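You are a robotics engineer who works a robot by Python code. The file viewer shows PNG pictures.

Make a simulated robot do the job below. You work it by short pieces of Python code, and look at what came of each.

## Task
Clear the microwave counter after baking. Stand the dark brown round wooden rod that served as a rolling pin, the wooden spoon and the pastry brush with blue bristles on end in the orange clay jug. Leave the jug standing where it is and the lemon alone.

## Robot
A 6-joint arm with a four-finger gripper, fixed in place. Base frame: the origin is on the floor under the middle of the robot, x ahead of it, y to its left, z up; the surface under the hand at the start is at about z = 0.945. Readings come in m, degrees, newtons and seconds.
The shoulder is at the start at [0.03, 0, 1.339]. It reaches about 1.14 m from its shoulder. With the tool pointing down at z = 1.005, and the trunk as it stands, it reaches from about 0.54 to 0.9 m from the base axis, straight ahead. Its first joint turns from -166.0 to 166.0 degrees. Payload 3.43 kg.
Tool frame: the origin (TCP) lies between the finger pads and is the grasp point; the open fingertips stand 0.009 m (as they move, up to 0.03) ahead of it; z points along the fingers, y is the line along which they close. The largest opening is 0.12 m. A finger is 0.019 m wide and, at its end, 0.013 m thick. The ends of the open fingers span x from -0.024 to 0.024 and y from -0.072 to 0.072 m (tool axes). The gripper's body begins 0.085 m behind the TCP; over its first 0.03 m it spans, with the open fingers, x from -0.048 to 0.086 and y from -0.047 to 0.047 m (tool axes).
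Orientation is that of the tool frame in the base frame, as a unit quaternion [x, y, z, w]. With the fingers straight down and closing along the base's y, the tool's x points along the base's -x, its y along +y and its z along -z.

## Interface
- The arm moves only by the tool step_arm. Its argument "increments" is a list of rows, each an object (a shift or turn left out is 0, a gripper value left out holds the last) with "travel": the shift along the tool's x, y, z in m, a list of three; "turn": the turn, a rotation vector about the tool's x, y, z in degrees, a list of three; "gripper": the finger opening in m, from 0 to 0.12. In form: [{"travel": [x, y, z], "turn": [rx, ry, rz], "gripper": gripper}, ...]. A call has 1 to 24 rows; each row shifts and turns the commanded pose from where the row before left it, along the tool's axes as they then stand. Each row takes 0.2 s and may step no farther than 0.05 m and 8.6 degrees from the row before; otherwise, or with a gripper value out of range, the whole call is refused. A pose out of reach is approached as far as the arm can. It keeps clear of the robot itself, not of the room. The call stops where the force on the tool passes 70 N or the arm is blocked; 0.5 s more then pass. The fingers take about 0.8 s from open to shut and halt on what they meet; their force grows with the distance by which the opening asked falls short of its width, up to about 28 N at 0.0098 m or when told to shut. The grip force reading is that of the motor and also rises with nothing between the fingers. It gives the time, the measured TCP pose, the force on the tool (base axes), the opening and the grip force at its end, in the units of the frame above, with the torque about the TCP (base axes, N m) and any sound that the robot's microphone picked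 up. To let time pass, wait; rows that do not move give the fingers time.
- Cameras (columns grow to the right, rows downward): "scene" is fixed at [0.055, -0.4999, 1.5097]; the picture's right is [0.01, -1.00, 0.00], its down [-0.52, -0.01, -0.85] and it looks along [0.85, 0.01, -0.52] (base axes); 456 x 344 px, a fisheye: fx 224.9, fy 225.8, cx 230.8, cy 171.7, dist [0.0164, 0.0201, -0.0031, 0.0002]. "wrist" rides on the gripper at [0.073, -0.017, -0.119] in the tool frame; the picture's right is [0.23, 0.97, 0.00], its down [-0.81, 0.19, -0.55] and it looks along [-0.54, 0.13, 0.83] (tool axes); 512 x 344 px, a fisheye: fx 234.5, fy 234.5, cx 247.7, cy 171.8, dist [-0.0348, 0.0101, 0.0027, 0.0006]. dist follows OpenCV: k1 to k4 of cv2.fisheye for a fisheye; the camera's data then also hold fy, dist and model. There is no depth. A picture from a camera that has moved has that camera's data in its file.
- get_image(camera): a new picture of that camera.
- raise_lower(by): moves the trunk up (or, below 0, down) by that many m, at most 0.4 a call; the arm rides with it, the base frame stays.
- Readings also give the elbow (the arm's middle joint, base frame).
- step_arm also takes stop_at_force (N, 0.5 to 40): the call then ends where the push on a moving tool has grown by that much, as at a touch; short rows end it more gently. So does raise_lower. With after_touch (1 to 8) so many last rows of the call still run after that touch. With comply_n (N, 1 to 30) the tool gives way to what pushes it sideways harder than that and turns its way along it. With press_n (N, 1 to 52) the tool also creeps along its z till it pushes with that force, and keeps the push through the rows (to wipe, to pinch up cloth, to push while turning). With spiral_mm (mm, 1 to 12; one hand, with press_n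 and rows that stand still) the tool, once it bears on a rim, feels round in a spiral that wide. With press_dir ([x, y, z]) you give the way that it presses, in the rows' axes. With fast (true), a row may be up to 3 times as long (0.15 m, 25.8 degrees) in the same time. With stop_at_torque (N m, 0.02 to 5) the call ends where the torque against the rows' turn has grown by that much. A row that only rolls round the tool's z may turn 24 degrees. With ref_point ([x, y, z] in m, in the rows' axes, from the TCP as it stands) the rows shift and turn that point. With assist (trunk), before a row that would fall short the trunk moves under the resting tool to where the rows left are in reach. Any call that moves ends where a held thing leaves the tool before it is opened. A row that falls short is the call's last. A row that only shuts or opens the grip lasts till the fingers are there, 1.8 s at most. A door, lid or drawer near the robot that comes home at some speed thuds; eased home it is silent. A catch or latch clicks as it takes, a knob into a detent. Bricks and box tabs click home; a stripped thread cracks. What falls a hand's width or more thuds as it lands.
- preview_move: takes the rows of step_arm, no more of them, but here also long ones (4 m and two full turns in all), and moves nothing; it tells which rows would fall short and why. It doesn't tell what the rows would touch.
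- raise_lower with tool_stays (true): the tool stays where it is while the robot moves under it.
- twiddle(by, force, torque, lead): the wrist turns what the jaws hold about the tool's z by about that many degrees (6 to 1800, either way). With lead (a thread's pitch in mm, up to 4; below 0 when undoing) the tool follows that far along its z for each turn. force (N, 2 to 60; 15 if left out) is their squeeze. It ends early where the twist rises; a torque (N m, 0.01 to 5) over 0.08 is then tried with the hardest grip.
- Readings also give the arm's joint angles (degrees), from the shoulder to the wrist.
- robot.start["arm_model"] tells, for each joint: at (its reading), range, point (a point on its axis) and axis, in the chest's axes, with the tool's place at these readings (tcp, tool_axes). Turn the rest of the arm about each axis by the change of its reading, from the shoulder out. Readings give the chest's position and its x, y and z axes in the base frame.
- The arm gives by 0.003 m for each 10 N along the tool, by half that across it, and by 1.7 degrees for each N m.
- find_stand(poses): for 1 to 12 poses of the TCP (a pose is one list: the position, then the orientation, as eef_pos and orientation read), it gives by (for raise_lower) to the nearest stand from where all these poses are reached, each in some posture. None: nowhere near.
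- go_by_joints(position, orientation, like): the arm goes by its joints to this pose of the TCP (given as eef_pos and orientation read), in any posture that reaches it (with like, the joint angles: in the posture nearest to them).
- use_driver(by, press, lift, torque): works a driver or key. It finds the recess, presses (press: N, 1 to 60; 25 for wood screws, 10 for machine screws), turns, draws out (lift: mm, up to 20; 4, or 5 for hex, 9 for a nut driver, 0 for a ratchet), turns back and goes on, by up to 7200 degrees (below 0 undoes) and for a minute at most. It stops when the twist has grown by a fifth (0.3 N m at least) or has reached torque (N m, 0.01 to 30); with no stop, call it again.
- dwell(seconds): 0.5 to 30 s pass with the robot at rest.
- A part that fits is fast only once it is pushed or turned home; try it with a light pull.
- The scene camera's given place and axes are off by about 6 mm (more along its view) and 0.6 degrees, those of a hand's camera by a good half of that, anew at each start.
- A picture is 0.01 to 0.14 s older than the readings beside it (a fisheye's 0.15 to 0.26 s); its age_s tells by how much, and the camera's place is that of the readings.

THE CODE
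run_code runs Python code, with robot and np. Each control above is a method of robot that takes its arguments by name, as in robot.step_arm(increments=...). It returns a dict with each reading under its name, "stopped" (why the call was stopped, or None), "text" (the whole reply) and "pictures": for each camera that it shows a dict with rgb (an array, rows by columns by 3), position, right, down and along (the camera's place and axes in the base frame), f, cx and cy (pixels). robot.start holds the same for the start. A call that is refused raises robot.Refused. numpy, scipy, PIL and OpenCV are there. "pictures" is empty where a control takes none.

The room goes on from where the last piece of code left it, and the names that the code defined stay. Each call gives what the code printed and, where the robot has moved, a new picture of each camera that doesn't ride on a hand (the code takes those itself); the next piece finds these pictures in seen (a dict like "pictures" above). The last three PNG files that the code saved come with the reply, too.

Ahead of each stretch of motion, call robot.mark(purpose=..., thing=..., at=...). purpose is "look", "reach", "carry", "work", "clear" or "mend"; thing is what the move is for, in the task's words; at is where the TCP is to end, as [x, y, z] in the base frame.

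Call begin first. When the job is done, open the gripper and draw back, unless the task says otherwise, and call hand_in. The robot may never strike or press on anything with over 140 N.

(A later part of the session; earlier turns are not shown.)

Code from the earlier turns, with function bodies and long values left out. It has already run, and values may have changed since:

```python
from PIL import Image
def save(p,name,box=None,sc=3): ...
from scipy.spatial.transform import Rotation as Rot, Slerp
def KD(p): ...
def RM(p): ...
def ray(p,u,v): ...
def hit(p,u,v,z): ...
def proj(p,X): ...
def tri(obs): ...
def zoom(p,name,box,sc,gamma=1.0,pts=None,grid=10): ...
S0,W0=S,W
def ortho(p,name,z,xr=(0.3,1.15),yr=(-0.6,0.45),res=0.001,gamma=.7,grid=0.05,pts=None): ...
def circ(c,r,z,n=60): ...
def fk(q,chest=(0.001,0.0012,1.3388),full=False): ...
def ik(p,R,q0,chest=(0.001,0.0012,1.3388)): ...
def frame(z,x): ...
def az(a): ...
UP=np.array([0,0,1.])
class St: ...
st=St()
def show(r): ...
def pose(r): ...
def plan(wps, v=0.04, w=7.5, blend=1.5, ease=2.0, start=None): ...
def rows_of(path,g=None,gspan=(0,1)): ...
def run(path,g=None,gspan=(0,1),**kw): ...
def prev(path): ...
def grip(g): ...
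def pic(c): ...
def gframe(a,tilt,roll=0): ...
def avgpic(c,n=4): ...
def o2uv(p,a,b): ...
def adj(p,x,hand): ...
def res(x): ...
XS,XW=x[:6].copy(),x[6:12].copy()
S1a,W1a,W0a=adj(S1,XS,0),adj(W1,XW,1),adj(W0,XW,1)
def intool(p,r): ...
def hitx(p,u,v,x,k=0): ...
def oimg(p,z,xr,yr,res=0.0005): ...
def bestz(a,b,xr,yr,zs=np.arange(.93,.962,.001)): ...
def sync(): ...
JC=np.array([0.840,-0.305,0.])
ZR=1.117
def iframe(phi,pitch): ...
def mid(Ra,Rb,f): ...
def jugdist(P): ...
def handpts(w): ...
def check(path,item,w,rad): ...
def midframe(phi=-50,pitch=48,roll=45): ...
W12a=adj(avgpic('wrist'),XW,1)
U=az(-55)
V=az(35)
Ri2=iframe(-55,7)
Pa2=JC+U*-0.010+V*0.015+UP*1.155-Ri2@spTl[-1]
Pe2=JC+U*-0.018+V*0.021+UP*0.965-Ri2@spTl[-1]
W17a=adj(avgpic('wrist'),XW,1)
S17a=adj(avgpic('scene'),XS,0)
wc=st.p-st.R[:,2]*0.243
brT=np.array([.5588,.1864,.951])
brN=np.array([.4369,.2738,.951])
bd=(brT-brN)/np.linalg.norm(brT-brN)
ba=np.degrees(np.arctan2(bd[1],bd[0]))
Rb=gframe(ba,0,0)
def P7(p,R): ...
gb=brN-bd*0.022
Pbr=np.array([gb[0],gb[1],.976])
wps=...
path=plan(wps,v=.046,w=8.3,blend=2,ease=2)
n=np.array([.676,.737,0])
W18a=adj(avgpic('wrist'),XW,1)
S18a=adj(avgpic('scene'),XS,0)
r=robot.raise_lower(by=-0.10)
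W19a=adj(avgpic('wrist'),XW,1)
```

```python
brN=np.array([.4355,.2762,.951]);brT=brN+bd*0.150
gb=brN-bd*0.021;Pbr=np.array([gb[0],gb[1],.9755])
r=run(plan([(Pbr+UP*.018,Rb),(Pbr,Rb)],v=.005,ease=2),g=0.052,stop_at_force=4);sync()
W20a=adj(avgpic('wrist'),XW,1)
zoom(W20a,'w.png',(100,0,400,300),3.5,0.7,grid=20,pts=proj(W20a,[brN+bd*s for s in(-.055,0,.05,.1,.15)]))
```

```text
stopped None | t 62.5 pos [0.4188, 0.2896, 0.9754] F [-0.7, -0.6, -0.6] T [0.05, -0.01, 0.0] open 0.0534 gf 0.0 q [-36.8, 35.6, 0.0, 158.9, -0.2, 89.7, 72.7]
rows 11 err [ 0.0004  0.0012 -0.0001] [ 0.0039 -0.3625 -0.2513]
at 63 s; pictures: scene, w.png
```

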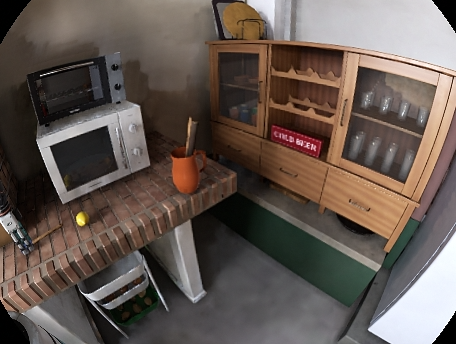

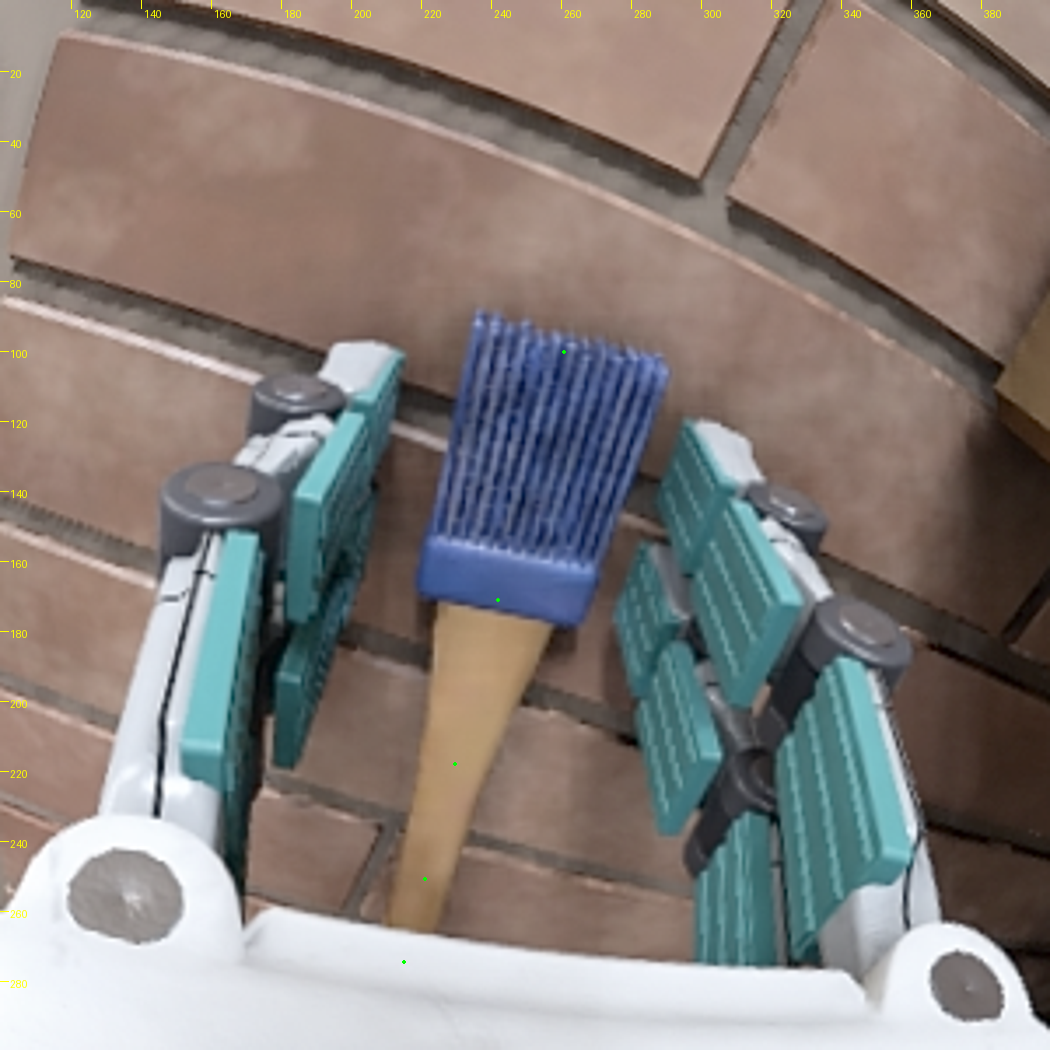

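```python
r21=robot.step_arm(increments=[{'gripper':0.040},{'gripper':0.027},{},{}]);st.last=r21;st.g=0.027;show(r21);sync()
W21a=adj(avgpic('wrist'),XW,1)
zoom(W21a,'w.png',(100,0,400,300),3.5,0.7,grid=20,pts=proj(W21a,[brN+bd*s for s in(-.055,0,.05,.1,.15)]))
print(st.R.T@(brT-st.p),st.R.T@(brN-st.p))
for nme,a,b in[('spoon top',(189.5,116),(249.5,12.5)),('spoon neck',(187.5,138),(237,86)),('rod top',(194.3,121.8),(286,30))]:
    X,e=tri([(S17a,*a),(W17a,*b)]);print(nme,X,(X-JC)@U,(X-JC)@V,e)
```

```text
stopped None | t 64.3 pos [0.4181, 0.2894, 0.9752] F [-0.3, -1.3, 1.8] T [-0.04, 0.1, 0.06] open 0.0363 gf 23.0 q [-36.7, 35.5, 0.0, 158.9, -0.2, 89.6, 72.5]
[-0.1718 -0.0003  0.0245] [-0.0218 -0.0006  0.0242]
spoon top [ 0.9071 -0.3307  1.2411] 0.05950403493826743 0.04023327661428505 [np.float64(0.00022746132720630866), np.float64(0.0002274613272062639)]
spoon neck [ 0.8904 -0.3188  1.1554] 0.0402614555038053 0.0333616007232922 [np.float64(0.0027680548581732857), np.float64(0.0027680548581730654)]
rod top [ 0.8711 -0.3549  1.2303] 0.058698429336157217 -0.0031527292983778575 [np.float64(0.0018689213569020925), np.float64(0.001868921356902322)]
at 64 s; pictures: scene, w.png
```

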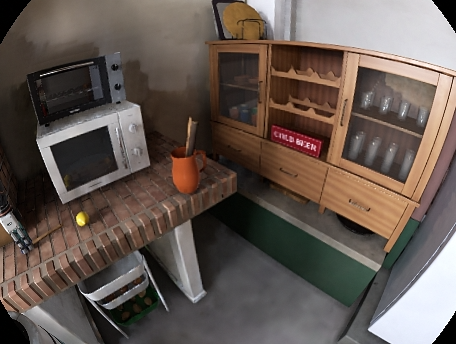

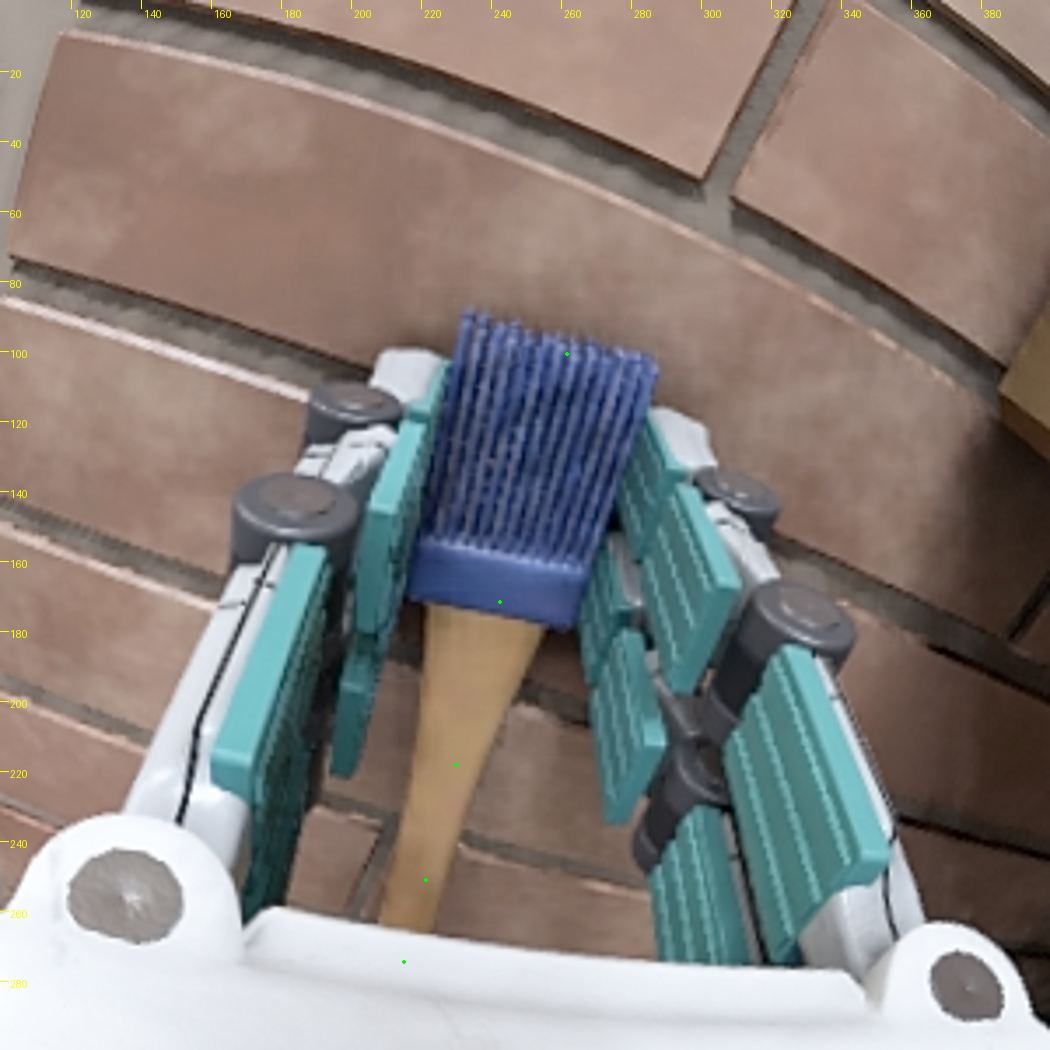

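```python
brTl=np.array([[x,0,.023] for x in np.linspace(.035,-.172,25)])
Ri3=Rot.from_rotvec(-U*np.radians(2)).as_matrix()@iframe(-55,4);print(Ri3[:,0]@U,Ri3[:,0]@V)
Pa3=JC+U*-0.016+V*-0.012+UP*1.152-Ri3@brTl[-1]
Pe3=JC+U*-0.021+V*-0.019+UP*0.975-Ri3@brTl[-1];print(Pa3,Pe3)
p0=st.p.copy();Rm3=midframe(-48,52,62)
lift=p0+UP*.075+az(-80)*.02
wps=[(np.array([.46,.16,1.14]),mid(Rb,Rm3,.35)),(np.array([.62,-.07,1.27]),Rm3),(np.array([.765,-.24,1.325]),mid(Rm3,Ri3,.85)),(Pa3,Ri3)]
path=plan(wps,v=.045,w=8.2,blend=2,ease=2,start=(lift,st.R))
check(path[::2],brTl,.036,.008)
prev(plan([(lift,st.R)])+path+plan([(Pe3,Ri3)],start=(Pa3,Ri3)))
print('wall',min(np.linalg.norm((p+handpts(.036)@R.T)[:,:2]-[.427,.391],axis=1).min() for p,R in path))
robot.mark(purpose='carry',thing='pastry brush with blue bristles',at=Pe3.tolist())
r=run(plan([(lift,st.R)],v=.03,ease=2));sync()
Wx=adj(avgpic('wrist',2),XW,1)
zoom(Wx,'w.png',(100,0,400,300),3,0.7,grid=20,pts=proj(Wx,st.p+brTl@st.R.T))
```

```text
0.06975647374412533 0.034814483282576275
[ 0.8197 -0.2863  1.3251] [ 0.8111 -0.2863  1.1481]
[0.4236 0.2639 1.0549] item: jug 0.478 mw 0.131 zmin 1.032 | hand: jug 0.594 mw 0.100 [-34.  31.   0. 113.  -1.  48.  69.]
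[0.4378 0.2234 1.0881] item: jug 0.459 mw 0.115 zmin 1.064 | hand: jug 0.558 mw 0.095 [-31.  27.   0. 113.  -6.  55.  56.]
[0.4565 0.1764 1.125 ] item: jug 0.447 mw 0.099 zmin 1.101 | hand: jug 0.517 mw 0.097 [-29.  23.   0. 113. -13.  61.  41.]
[0.484  0.1266 1.1583] item: jug 0.430 mw 0.085 zmin 1.136 | hand: jug 0.461 mw 0.106 [-25.  21.   0. 112. -20.  65.  25.]
[0.5195 0.0745 1.1884] item: jug 0.412 mw 0.077 zmin 1.160 | hand: jug 0.403 mw 0.125 [-20.  19.   0. 111. -28.  65.   8.]
[0.556 0.022 1.218] item: jug 0.370 mw 0.080 zmin 1.178 | hand: jug 0.350 mw 0.154 [-15.  17.   0. 111. -34.  62. -10.]
[ 0.5925 -0.0302  1.2472] item: jug 0.314 mw 0.095 zmin 1.191 | hand: jug 0.300 mw 0.174 [-10.  16.   0. 110. -39.  56. -28.]
[ 0.6291 -0.079   1.2708] item: jug 0.268 mw 0.121 zmin 1.189 | hand: jug 0.261 mw 0.177 [ -6.  17.   0. 107. -45.  53. -43.]
[ 0.6658 -0.1237  1.2874] item: jug 0.230 mw 0.155 zmin 1.172 | hand: jug 0.229 mw 0.166 [ -4.  21.   0. 102. -56.  54. -50.]
[ 0.7025 -0.1668  1.3013] item: jug 0.179 mw 0.196 zmin 1.156 | hand: jug 0.195 mw 0.159 [ -2.  27.   0.  98. -70.  55. -54.]
[ 0.7405 -0.2104  1.3147] item: jug 0.108 mw 0.242 zmin 1.149 | hand: jug 0.175 mw 0.168 [  1.  32.   0.  94. -84.  54. -58.]
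[ 0.7864 -0.2578  1.3247] item: jug 0.032 mw 0.286 zmin 1.151 | hand: jug 0.176 mw 0.187 [   5.   38.    0.   88. -100.   52.  -61.]
[ 0.8197 -0.2863  1.3251] item: jug 0.039 mw 0.299 zmin 1.152 | hand: jug 0.177 mw 0.195 [   8.   43.    0.   83. -107.   50.  -62.]
36 every row is in reach
wall 0.060263525935500356
stopped None | t 65.8 pos [0.4231, 0.2696, 1.0493] F [-0.3, -0.8, -1.6] T [0.02, 0.02, 0.01] open 0.0363 gf 23.1 q [-34.5, 23.8, 0.0, 148.1, -0.2, 89.5, 70.4]
rows 5 err [ 0.0015 -0.0001 -0.0009] [ 0.1126 -0.3974  0.0002]
at 66 s; pictures: scene, w.png
```

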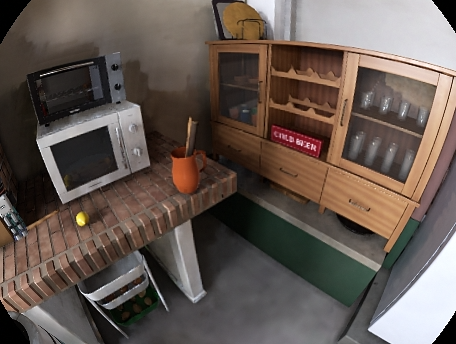

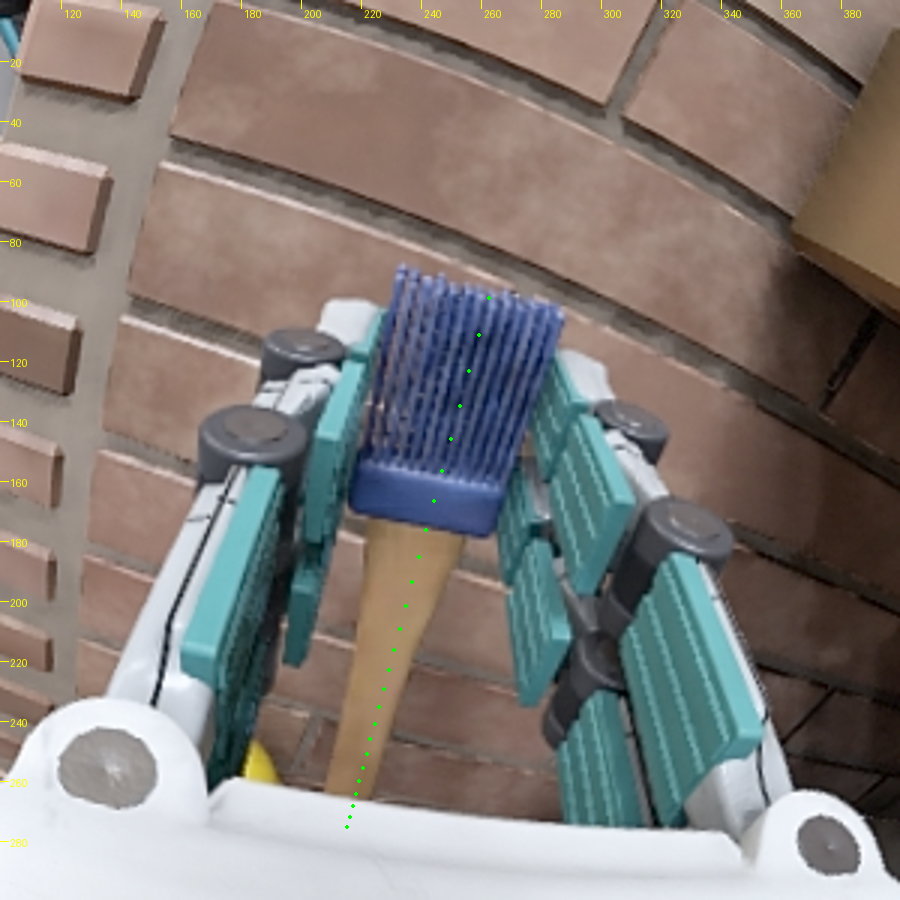

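```python
path=plan(wps,v=.048,w=8.5,blend=2,ease=2)
if len(path)>24: path=plan(wps,v=.049,w=8.55,blend=2,ease=1.5)
r22=run(path);sync()
W22a=adj(avgpic('wrist'),XW,1);S22a=adj(avgpic('scene'),XS,0)
I=st.p+brTl@st.R.T
zoom(W22a,'w.png',(100,40,400,344),3,0.6,grid=20,pts=proj(W22a,np.vstack([I,circ(JC,.052,ZR)])));zoom(S22a,'s.png',(110,45,230,205),7,0.6,pts=proj(S22a,I[[0,-1]]))
```

```text
stopped None | t 71.6 pos [0.8199, -0.2883, 1.3233] F [-0.2, 0.7, -0.5] T [0.0, -0.02, -0.02] open 0.0357 gf 22.3 q [7.9, 36.2, 0.0, 127.0, -84.4, 47.3, -95.6]
rows 24 err [ 0.0002 -0.002  -0.0018] [0.1514 0.0913 0.0858]
at 72 s; pictures: scene, w.png, s.png
```

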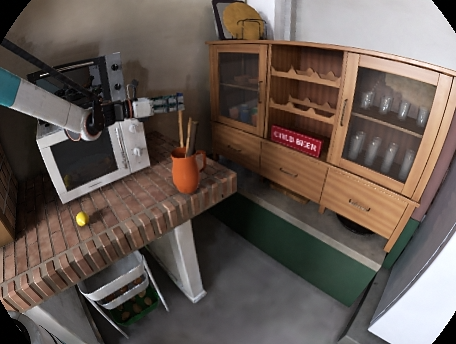

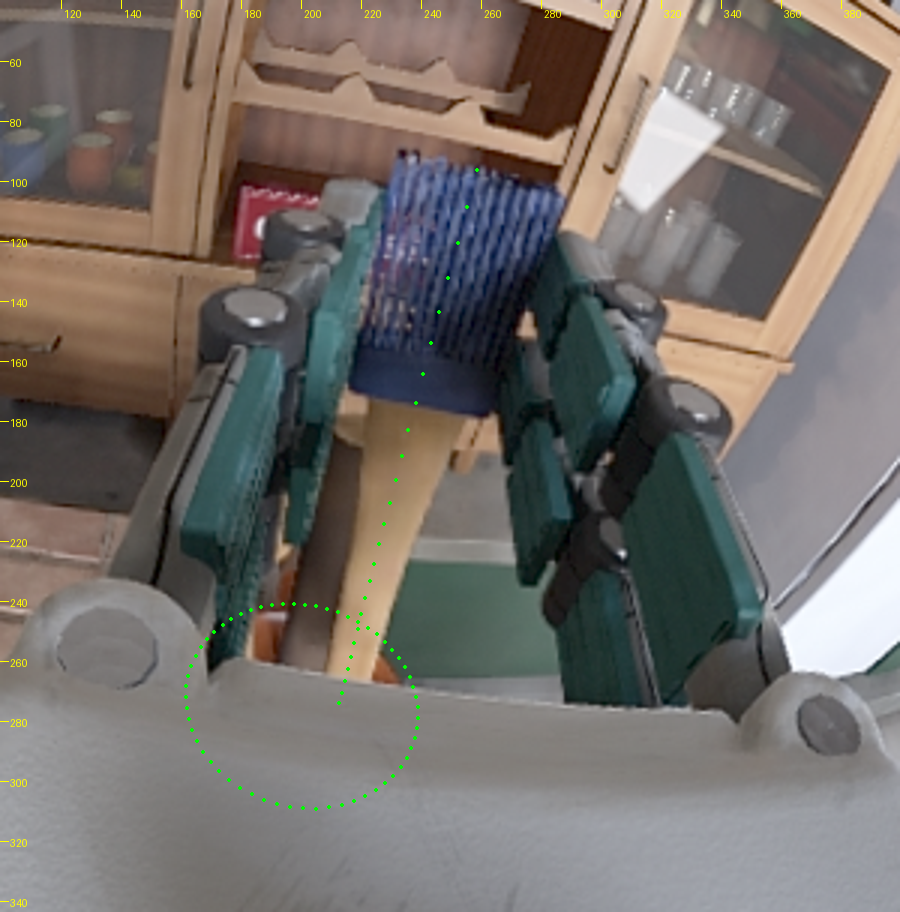

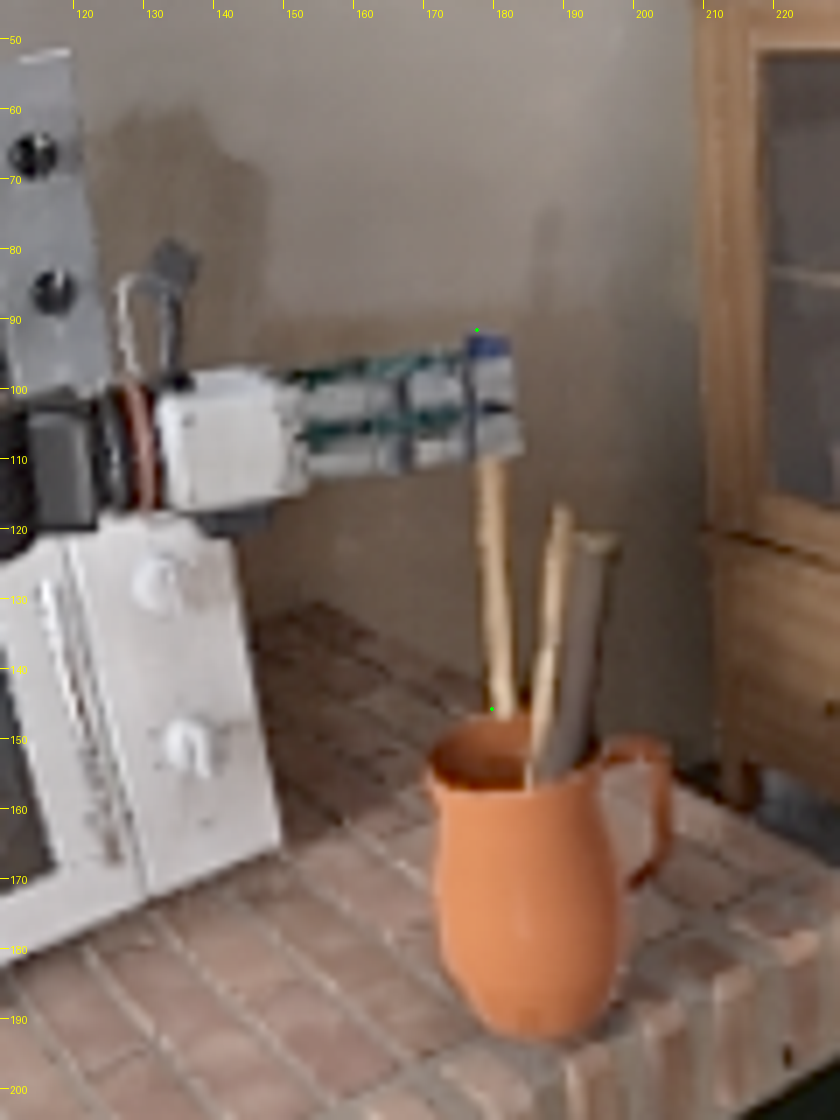

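```python
tail=np.array([-.172,0,.028])
Ri4=Rot.from_rotvec(-U*np.radians(2)).as_matrix()@iframe(-55,6)
Pe3=JC+U*-0.022+V*-0.018+UP*0.974-Ri4@tail;print(Pe3,jugdist(Pe3+handpts(.05)@Ri4.T))
r=run(plan([(Pe3+UP*0.035,Ri4)],v=.025,ease=2.5));sync()
if not r['stopped'] and np.linalg.norm(r['wrist_force'])<2.5:
    r=run(plan([(Pe3,Ri4)],v=.0035,ease=0),stop_at_force=2.5);sync()
W23a=adj(avgpic('wrist'),XW,1);S23a=adj(avgpic('scene'),XS,0)
print(st.p+st.R@tail)
zoom(W23a,'w.png',(100,0,400,300),3,0.5,grid=20,pts=proj(W23a,circ(JC,.052,ZR)));zoom(S23a,'s.png',(130,85,230,205),8,0.6,pts=proj(S23a,circ(JC,.052,ZR,30)))
```

```text
[ 0.812  -0.2857  1.1479] 0.003342126216267676
stopped None | t 74.3 pos [0.8118, -0.2861, 1.183] F [0.1, -0.5, -0.2] T [-0.01, -0.02, -0.01] open 0.0357 gf 23.3 q [7.7, 48.4, 0.0, 142.4, -82.0, 47.8, -97.3]
rows 9 err [-0.0002 -0.0004  0.0001] [-0.1021  0.0527 -0.1603]
stopped None | t 77.0 pos [0.8103, -0.2841, 1.1479] F [0.3, 0.4, -0.5] T [0.02, 0.05, 0.0] open 0.0357 gf 23.2 q [7.7, 52.2, 0.0, 145.9, -82.0, 47.9, -97.3]
rows 11 err [-0.0017  0.0016  0.    ] [-0.1021  0.0527 -0.1603]
[ 0.8108 -0.296   0.974 ]
at 77 s; pictures: scene, w.png, s.png
```

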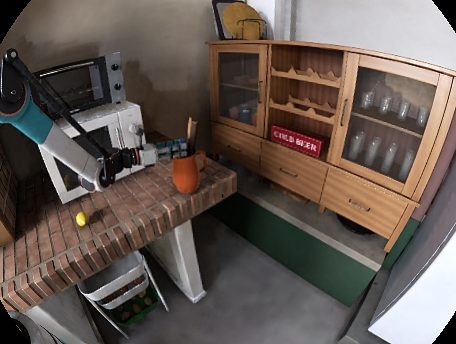

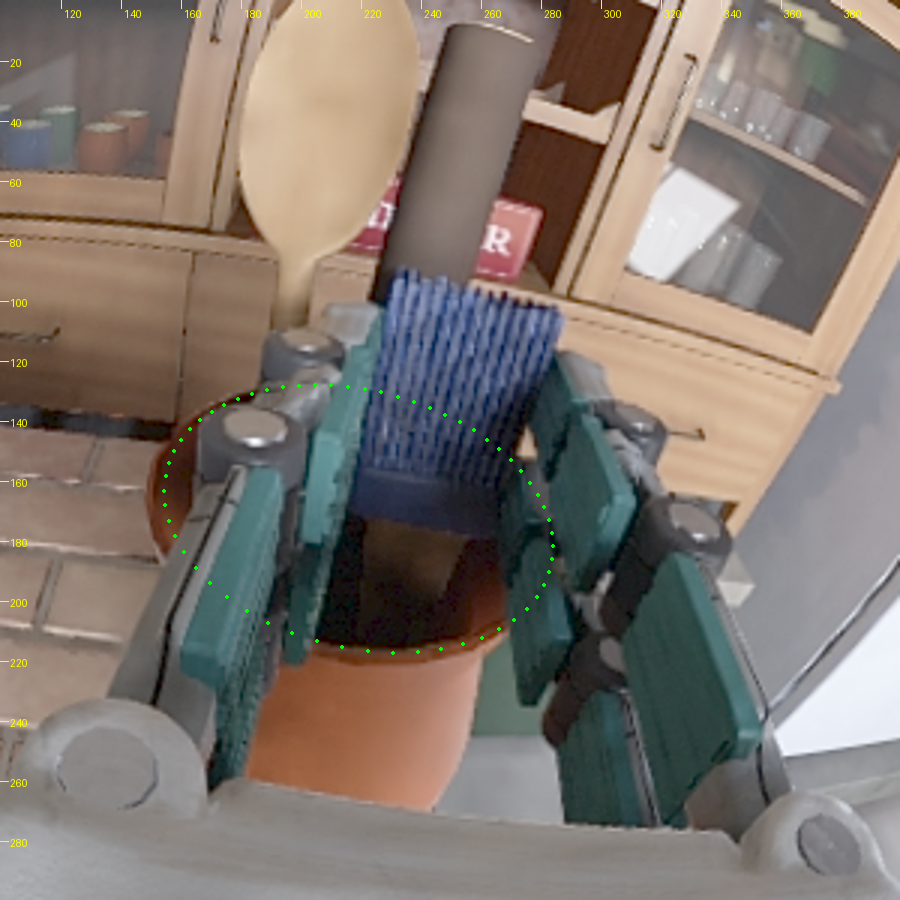

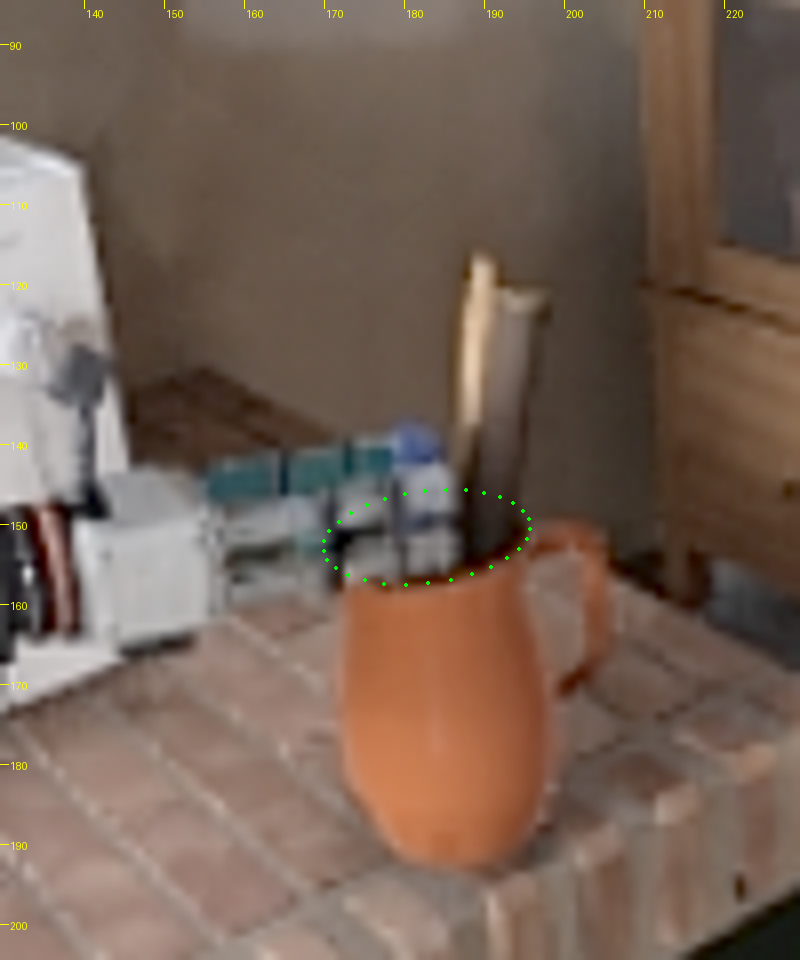

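```python
b1=st.p-st.R[:,2]*0.06+UP*0.012;b2=st.p-st.R[:,2]*0.12+UP*0.07
robot.mark(purpose='clear',thing='pastry brush with blue bristles',at=b2.tolist())
r=robot.step_arm(increments=[{'gripper':0.034},{'gripper':0.039},{'gripper':0.046},{},{}]);st.last=r;st.g=.046;show(r);sync()
r=run(plan([(b1,st.R),(b2,st.R)],v=.025,ease=2),g=0.08,gspan=(0.4,1));sync()
W24a=adj(avgpic('wrist'),XW,1);S24a=adj(avgpic('scene'),XS,0)
zoom(W24a,'w.png',(130,30,350,280),4.5,0.5,grid=20);zoom(S24a,'s.png',(130,85,230,205),8,0.6,pts=proj(S24a,circ(JC,.052,ZR,30)))
```

```text
stopped None | t 78.5 pos [0.8102, -0.2843, 1.1479] F [-0.1, 0.0, -0.6] T [-0.01, -0.02, 0.0] open 0.0456 gf 0.0 q [7.7, 52.3, 0.0, 146.0, -82.2, 47.8, -96.9]
stopped None | t 81.3 pos [0.7432, -0.1843, 1.2293] F [0.2, 0.3, 0.2] T [-0.01, -0.01, 0.0] open 0.0796 gf 0.0 q [-1.2, 36.8, 0.0, 144.9, -82.5, 56.5, -96.1]
rows 9 err [ 0.0007  0.0016 -0.001 ] [0.1366 0.3879 0.4046]
at 81 s; pictures: scene, w.png, s.png
```

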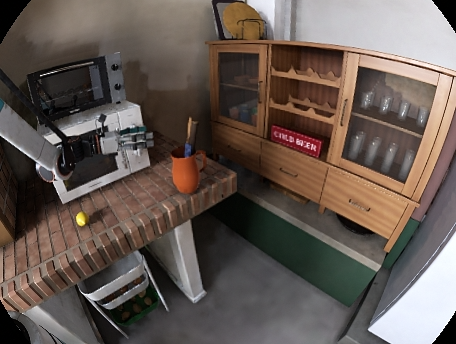

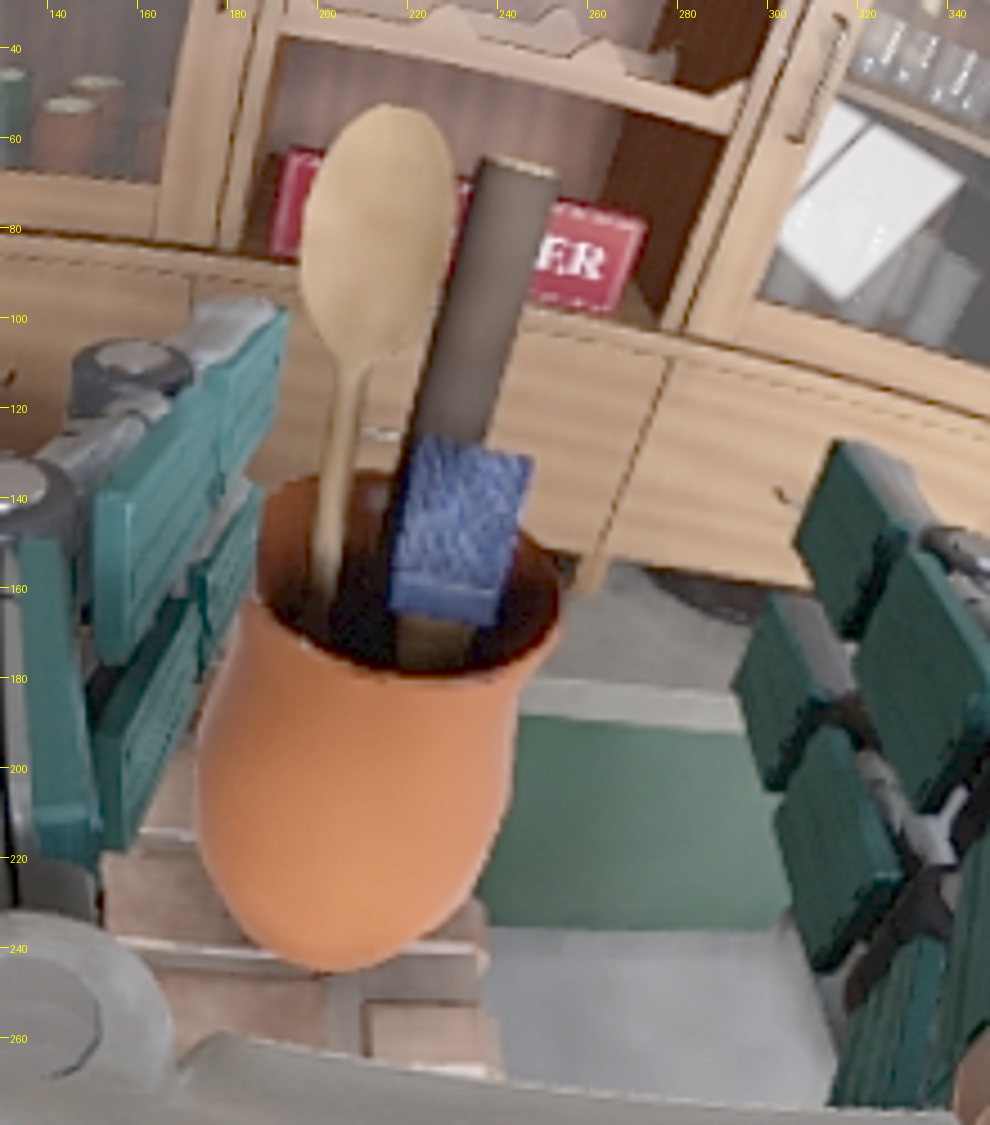

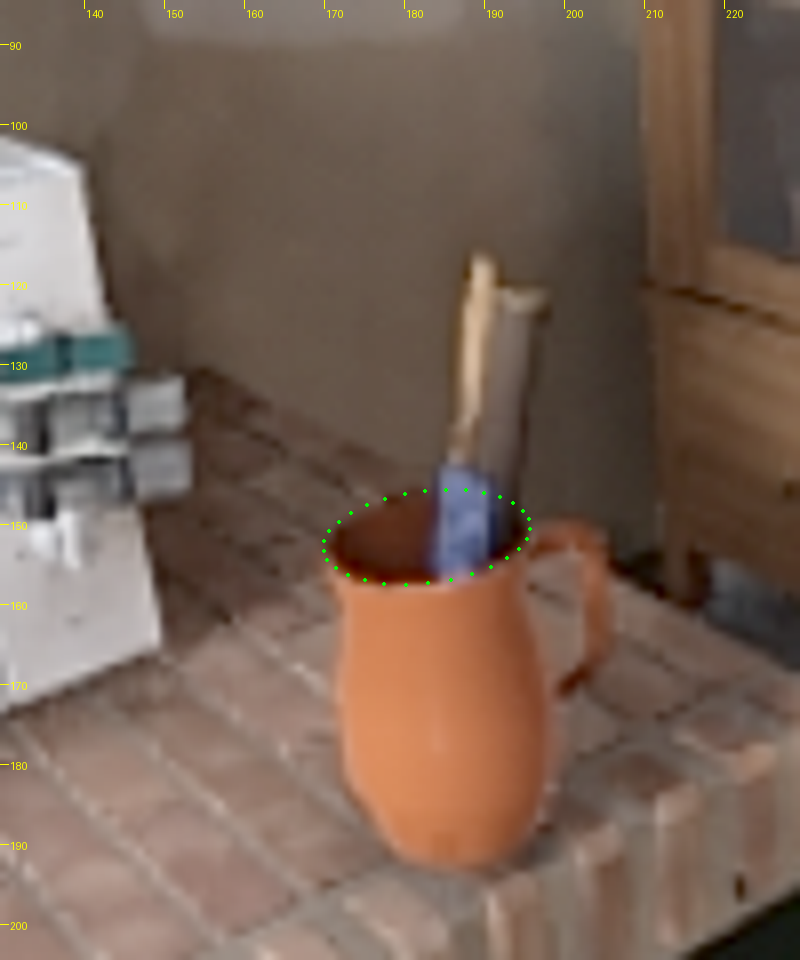

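```python
r=robot.dwell(seconds=2);show(r)
W25a=adj(avgpic('wrist'),XW,1);S25a=adj(avgpic('scene'),XS,0)
print('brush top',tri([(S25a,187.5,142.3),(W25a,235,128.5)]))
print('wrist change',np.abs(W25a['rgb'][50:240,170:260].astype(float)-W24a['rgb'][50:240,170:260]).mean())
a=np.hstack([np.asarray(S0['rgb'])[90:280,0:240],S25a['rgb'][90:280,0:240]])
Image.fromarray(a.astype(np.uint8)).resize((1440,570),Image.BICUBIC).save('c.png')
zoom(W25a,'w.png',(130,30,350,280),3,0.5,grid=20)
```

```text
stopped None | t 83.3 pos [0.7431, -0.1843, 1.2293] F [-0.8, 0.0, -0.1] T [0.02, 0.01, 0.01] open 0.0796 gf 0.0 q [-1.2, 36.8, 0.0, 144.9, -82.5, 56.5, -96.1]
brush top (array([ 0.8433, -0.3263,  1.1528]), [np.float64(0.0015373031346413598), np.float64(0.0015373031346411048)])
wrist change 5.011423001949318
at 83 s; pictures: scene, c.png, w.png
```

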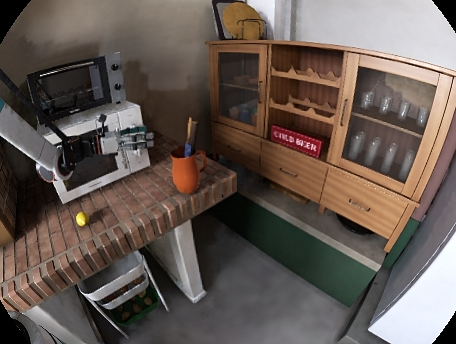

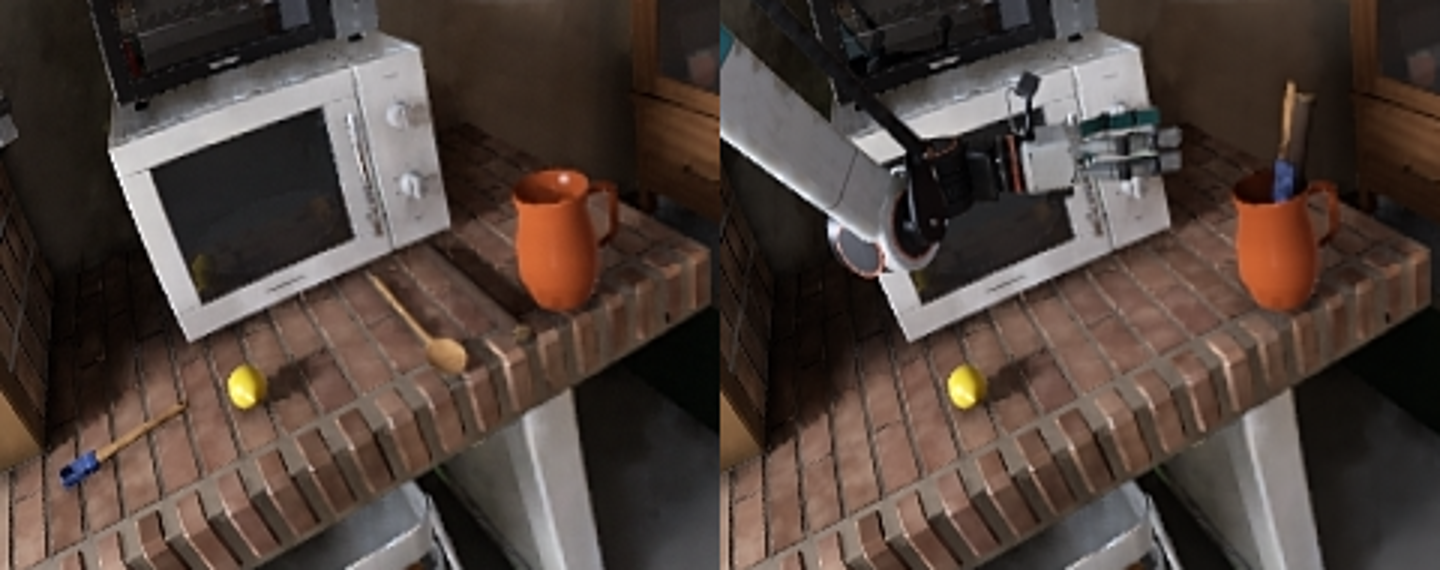

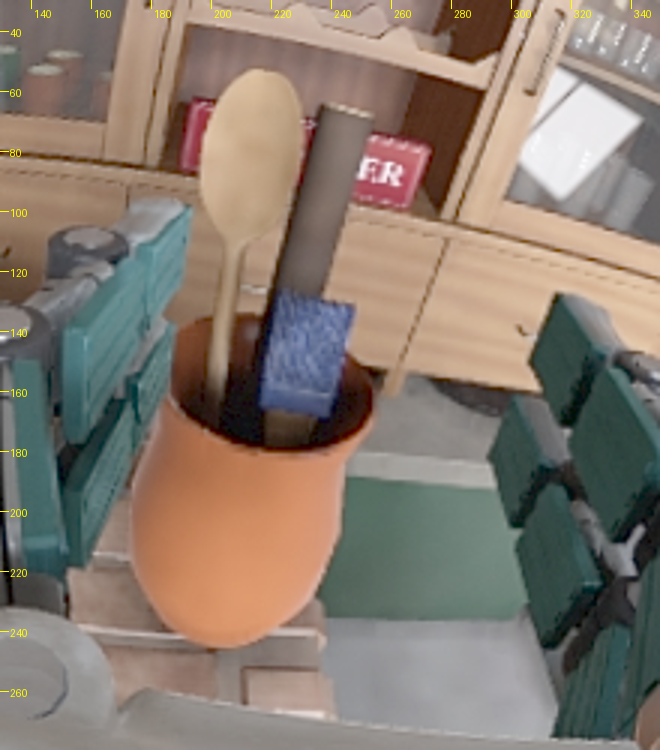

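Request:
hand_in()

```text
Handed in.
```

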